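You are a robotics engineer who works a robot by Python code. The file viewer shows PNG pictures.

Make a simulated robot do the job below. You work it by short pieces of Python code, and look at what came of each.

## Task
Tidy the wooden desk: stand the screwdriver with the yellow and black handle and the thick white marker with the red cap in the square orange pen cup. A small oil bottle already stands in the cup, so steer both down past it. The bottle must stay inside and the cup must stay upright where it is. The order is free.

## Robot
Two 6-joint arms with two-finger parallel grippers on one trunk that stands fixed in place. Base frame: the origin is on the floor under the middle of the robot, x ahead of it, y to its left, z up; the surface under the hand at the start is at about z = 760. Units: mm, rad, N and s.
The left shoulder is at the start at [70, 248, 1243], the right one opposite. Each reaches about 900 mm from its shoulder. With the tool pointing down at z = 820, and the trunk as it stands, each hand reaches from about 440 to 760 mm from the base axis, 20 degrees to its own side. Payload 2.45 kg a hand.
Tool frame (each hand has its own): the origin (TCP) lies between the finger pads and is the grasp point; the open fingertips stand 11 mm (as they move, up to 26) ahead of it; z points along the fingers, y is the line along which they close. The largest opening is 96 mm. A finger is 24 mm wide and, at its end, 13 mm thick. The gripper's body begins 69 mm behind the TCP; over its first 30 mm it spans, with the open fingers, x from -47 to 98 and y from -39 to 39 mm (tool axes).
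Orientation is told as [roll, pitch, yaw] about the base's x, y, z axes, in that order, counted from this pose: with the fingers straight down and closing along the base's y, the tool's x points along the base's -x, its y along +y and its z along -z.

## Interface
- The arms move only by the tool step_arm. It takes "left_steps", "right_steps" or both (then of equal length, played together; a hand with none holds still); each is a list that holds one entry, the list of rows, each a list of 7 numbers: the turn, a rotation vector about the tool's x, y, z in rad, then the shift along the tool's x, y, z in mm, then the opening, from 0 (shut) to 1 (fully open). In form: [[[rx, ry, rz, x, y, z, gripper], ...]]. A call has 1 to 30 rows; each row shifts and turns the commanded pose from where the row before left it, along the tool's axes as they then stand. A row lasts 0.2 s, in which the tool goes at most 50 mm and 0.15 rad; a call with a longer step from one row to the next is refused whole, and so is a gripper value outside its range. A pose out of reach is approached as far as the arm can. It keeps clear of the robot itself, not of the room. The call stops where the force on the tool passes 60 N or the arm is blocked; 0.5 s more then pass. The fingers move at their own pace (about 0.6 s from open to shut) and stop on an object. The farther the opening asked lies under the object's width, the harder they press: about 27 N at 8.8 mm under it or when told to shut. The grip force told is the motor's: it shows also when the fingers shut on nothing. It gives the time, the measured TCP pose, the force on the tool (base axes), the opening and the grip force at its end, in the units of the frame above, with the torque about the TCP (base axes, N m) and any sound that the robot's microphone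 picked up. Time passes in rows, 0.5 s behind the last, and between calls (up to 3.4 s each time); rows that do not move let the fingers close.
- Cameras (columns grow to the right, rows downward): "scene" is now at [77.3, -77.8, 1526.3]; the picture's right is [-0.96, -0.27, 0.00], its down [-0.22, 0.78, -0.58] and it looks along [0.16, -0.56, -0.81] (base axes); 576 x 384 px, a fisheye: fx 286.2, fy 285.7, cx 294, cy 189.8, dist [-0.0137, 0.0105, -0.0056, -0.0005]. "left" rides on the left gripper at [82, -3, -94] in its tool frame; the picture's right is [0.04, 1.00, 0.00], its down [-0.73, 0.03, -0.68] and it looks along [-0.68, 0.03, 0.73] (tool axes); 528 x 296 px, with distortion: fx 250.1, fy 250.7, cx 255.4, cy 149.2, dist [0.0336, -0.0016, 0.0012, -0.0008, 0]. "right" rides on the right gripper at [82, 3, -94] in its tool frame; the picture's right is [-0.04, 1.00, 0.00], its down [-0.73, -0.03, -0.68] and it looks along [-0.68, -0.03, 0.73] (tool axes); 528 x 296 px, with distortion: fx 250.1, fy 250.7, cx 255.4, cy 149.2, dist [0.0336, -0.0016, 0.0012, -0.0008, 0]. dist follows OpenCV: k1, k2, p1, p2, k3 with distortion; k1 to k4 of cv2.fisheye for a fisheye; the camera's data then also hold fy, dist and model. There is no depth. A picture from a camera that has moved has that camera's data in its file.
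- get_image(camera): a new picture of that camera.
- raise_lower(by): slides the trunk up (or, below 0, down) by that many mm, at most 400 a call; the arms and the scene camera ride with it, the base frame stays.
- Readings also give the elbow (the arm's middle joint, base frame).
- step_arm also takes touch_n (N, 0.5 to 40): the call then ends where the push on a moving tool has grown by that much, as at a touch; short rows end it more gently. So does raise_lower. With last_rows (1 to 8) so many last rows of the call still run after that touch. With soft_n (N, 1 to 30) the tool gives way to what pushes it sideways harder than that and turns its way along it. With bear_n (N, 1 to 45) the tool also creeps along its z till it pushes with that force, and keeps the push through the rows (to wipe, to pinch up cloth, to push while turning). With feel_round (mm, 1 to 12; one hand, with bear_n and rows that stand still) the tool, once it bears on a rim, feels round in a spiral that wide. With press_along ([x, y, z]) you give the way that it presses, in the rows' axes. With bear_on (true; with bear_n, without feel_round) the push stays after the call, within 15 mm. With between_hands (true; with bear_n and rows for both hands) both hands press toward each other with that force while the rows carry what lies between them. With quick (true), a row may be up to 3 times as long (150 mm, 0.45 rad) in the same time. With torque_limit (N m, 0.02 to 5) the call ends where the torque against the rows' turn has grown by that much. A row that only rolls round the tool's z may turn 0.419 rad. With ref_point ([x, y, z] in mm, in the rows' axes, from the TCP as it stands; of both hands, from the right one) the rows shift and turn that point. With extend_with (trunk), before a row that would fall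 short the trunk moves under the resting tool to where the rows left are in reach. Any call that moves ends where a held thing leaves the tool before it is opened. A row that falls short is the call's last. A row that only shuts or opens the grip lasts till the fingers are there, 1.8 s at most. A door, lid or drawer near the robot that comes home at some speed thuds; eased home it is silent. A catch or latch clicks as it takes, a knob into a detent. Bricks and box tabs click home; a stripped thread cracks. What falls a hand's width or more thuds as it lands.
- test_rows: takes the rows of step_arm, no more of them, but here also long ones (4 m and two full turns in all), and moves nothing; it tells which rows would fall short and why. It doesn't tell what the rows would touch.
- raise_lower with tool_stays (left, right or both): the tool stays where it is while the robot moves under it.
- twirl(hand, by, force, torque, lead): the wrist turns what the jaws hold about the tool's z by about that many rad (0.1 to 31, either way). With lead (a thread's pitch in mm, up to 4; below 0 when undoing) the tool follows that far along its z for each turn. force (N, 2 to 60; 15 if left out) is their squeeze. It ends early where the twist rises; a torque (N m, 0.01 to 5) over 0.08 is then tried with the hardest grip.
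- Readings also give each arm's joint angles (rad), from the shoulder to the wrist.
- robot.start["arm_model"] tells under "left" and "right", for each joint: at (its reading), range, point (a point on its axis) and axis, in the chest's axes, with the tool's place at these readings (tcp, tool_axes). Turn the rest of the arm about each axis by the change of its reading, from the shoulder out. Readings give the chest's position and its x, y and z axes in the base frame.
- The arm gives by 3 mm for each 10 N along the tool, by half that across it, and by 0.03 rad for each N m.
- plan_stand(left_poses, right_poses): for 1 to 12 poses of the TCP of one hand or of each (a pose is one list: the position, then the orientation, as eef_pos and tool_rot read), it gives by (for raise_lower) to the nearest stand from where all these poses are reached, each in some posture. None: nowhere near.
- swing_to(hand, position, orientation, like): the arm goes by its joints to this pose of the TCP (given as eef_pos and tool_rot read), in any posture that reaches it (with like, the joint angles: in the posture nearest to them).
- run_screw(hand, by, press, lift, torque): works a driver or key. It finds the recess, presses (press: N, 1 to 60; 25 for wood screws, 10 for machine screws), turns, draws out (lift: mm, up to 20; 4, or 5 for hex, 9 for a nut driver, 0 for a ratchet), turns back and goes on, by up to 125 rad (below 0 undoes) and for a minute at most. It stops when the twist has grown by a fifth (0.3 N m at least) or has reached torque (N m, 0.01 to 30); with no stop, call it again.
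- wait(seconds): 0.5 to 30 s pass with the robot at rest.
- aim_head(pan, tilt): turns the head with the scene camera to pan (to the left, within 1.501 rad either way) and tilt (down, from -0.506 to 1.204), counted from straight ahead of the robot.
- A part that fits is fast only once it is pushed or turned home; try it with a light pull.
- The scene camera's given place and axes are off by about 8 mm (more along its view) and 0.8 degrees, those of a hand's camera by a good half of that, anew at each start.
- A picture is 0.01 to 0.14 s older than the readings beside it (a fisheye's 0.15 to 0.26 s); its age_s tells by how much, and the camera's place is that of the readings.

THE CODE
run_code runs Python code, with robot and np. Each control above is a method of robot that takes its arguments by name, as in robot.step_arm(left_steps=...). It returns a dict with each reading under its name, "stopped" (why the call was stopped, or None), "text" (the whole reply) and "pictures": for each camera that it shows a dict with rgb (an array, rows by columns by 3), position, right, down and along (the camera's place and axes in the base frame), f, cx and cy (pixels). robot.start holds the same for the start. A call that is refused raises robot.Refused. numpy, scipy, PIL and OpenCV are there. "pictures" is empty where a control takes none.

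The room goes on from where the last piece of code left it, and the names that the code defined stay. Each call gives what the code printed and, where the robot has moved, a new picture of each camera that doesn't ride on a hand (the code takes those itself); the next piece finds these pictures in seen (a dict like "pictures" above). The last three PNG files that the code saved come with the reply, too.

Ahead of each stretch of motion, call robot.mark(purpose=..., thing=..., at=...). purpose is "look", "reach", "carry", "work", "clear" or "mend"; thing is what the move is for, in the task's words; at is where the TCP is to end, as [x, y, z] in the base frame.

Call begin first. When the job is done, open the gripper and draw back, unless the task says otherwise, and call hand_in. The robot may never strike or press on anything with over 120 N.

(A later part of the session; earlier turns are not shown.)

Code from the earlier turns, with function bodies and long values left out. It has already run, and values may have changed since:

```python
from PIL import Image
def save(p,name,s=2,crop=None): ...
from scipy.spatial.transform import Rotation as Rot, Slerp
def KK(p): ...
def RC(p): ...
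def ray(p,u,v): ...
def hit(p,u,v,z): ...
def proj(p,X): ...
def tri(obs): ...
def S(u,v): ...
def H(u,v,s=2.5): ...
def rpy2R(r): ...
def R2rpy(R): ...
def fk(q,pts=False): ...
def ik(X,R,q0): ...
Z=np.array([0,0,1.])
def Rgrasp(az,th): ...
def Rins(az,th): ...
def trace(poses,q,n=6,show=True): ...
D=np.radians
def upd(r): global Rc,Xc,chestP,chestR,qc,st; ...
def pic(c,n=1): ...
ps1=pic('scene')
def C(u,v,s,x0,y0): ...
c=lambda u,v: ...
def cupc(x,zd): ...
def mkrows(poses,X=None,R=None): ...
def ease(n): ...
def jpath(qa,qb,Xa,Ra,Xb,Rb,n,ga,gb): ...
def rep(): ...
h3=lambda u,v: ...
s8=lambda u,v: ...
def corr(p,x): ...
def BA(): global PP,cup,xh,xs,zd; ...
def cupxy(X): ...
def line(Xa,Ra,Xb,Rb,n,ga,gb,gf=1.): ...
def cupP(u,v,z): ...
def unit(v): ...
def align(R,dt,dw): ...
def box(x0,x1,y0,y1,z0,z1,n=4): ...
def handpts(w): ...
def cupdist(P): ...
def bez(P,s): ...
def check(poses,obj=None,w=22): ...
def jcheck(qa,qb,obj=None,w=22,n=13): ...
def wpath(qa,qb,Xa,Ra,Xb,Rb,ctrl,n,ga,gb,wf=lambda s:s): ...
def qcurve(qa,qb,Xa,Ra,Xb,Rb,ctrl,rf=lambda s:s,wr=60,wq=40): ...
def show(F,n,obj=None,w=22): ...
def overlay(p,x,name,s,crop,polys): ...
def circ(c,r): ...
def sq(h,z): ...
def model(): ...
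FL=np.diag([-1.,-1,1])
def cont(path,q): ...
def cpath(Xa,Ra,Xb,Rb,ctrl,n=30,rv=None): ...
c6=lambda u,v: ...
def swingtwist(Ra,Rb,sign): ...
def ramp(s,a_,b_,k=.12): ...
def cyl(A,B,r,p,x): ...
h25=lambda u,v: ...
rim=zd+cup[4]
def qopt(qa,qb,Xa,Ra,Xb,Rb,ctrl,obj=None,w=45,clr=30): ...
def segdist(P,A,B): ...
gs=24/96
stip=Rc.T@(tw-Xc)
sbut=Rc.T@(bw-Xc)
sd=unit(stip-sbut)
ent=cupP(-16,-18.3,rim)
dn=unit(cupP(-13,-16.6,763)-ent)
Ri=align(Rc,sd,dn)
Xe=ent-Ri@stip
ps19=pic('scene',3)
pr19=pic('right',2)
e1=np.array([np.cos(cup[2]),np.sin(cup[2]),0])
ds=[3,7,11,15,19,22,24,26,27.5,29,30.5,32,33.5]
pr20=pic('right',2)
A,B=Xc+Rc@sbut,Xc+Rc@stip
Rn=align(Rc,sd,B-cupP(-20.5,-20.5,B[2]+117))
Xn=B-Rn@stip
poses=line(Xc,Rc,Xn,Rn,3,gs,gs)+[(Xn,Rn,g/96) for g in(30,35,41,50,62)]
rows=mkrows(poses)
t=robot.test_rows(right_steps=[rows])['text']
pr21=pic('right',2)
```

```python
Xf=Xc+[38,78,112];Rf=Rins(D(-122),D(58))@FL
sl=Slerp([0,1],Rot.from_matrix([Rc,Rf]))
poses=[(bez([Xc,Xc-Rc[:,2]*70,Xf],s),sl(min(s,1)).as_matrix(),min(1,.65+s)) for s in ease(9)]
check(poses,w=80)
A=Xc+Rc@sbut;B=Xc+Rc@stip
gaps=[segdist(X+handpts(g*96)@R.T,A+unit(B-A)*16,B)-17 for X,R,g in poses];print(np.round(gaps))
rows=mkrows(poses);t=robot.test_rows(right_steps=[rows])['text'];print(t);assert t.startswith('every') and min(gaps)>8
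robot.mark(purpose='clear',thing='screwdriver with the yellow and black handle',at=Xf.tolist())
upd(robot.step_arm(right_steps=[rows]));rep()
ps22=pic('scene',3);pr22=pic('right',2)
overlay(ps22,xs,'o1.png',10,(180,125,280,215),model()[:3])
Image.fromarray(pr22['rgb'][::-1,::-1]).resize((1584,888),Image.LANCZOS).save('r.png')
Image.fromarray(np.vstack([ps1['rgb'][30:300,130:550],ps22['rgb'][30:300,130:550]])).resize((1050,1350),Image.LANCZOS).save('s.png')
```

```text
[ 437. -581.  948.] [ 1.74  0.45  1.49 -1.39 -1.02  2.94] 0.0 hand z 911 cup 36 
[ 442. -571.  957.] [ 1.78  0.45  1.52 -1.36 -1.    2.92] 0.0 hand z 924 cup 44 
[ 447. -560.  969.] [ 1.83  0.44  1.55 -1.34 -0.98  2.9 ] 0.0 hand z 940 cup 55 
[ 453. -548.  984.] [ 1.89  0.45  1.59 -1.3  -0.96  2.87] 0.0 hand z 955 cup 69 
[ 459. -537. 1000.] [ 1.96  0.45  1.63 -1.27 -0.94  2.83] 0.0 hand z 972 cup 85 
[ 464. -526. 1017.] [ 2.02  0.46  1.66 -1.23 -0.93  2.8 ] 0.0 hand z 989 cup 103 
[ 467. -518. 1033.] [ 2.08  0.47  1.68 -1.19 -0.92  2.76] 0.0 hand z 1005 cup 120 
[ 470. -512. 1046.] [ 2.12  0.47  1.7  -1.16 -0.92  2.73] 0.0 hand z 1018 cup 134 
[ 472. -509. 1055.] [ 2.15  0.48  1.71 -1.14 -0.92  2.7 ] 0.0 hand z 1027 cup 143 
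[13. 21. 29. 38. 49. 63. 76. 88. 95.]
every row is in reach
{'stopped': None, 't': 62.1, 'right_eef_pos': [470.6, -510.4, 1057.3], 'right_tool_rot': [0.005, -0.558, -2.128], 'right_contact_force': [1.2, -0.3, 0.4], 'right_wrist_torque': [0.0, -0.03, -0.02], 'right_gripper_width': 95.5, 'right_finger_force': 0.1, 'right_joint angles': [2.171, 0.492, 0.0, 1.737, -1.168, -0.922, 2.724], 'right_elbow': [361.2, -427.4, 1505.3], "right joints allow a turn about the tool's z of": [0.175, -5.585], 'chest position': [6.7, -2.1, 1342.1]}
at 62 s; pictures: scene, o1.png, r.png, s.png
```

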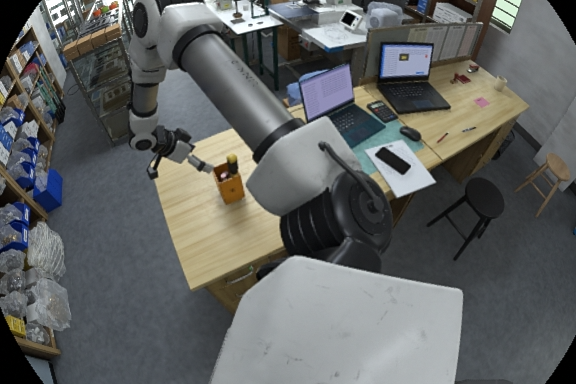

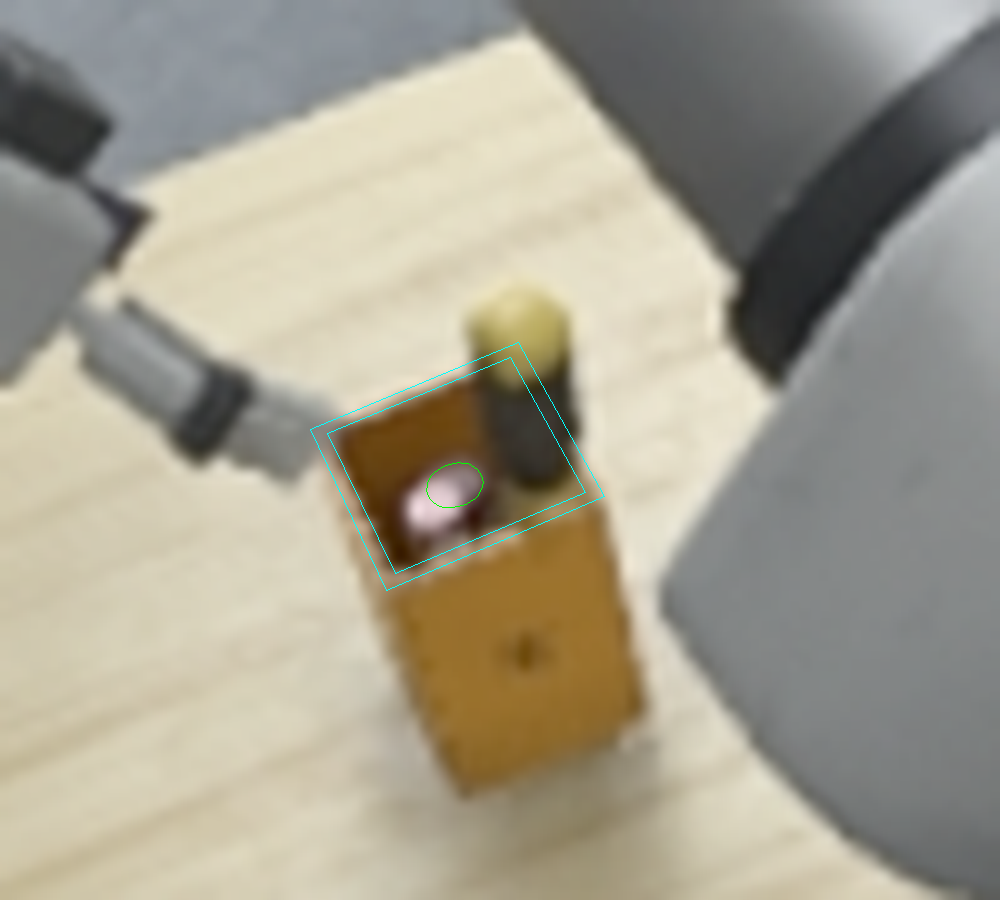

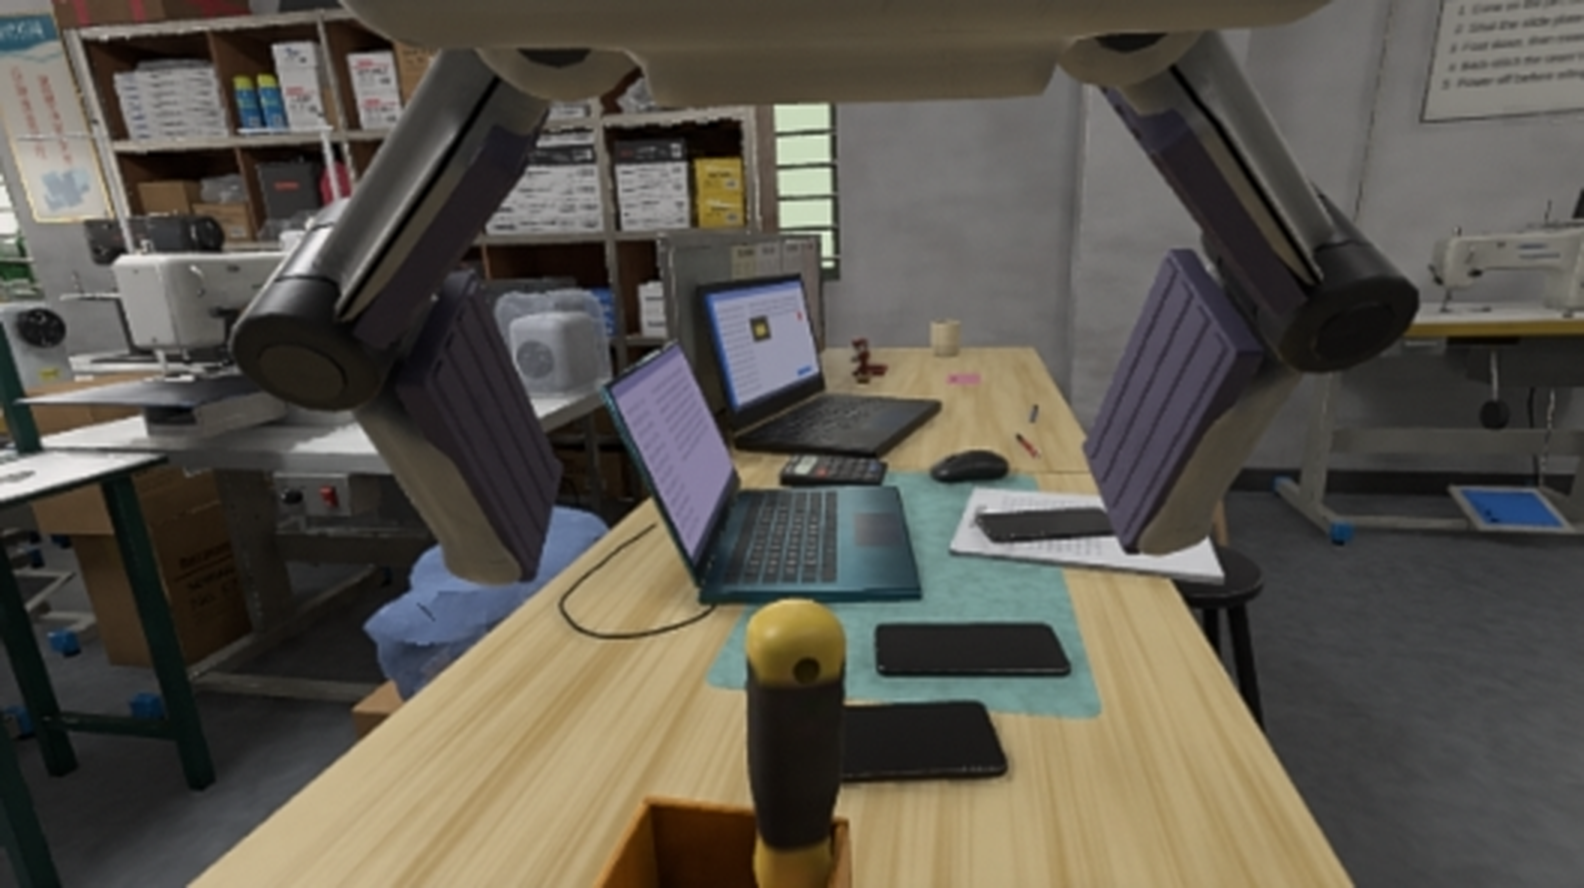

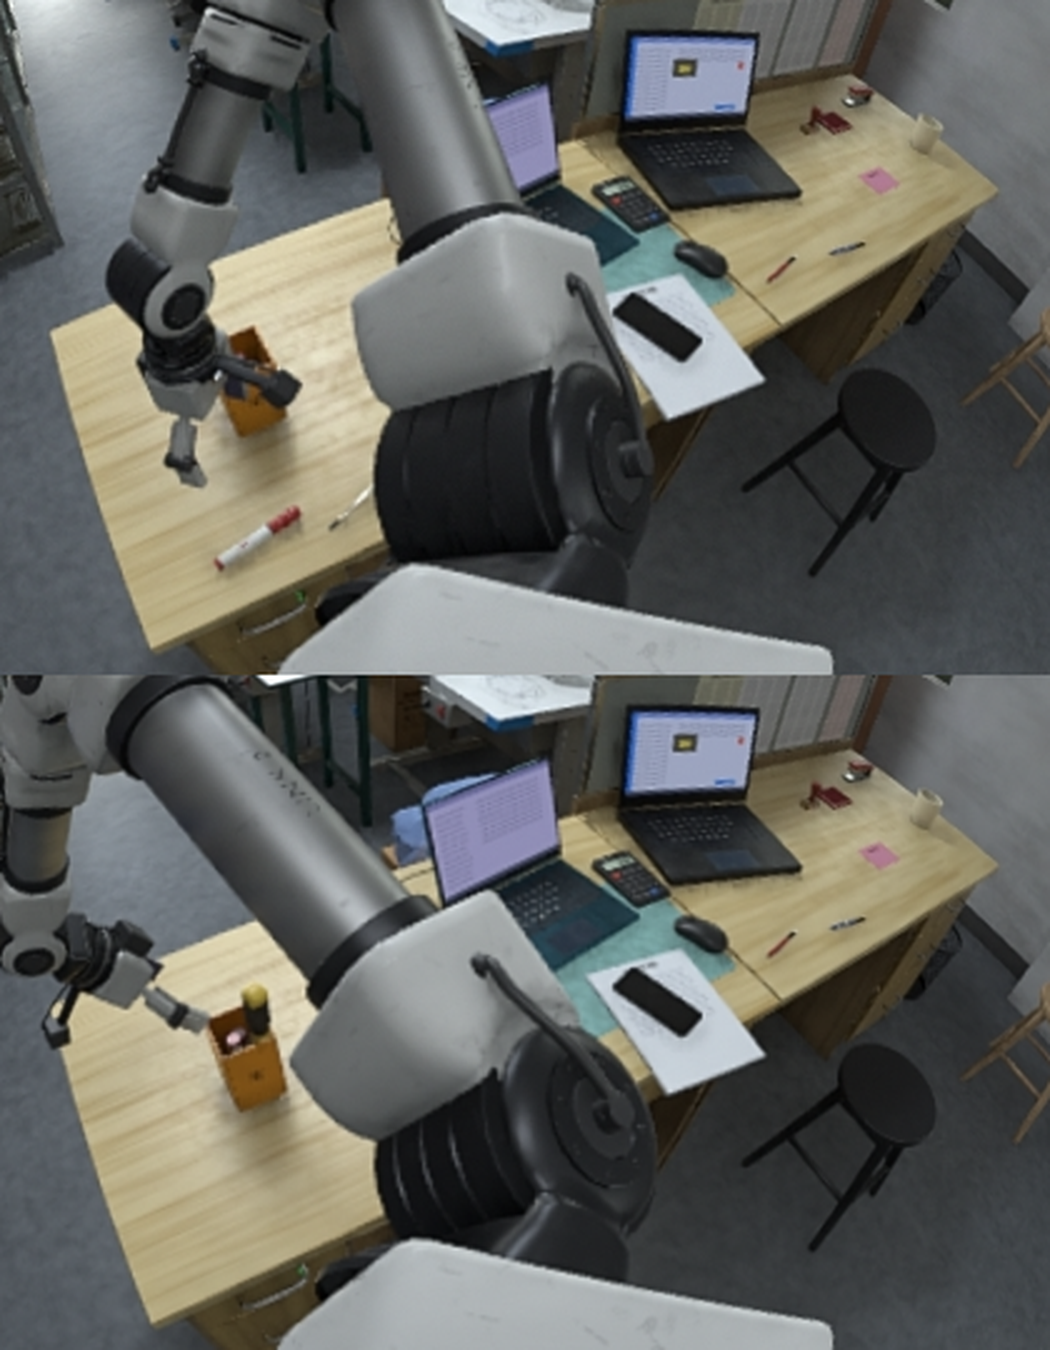

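Request:
hand_in()

```text
Handed in.
```

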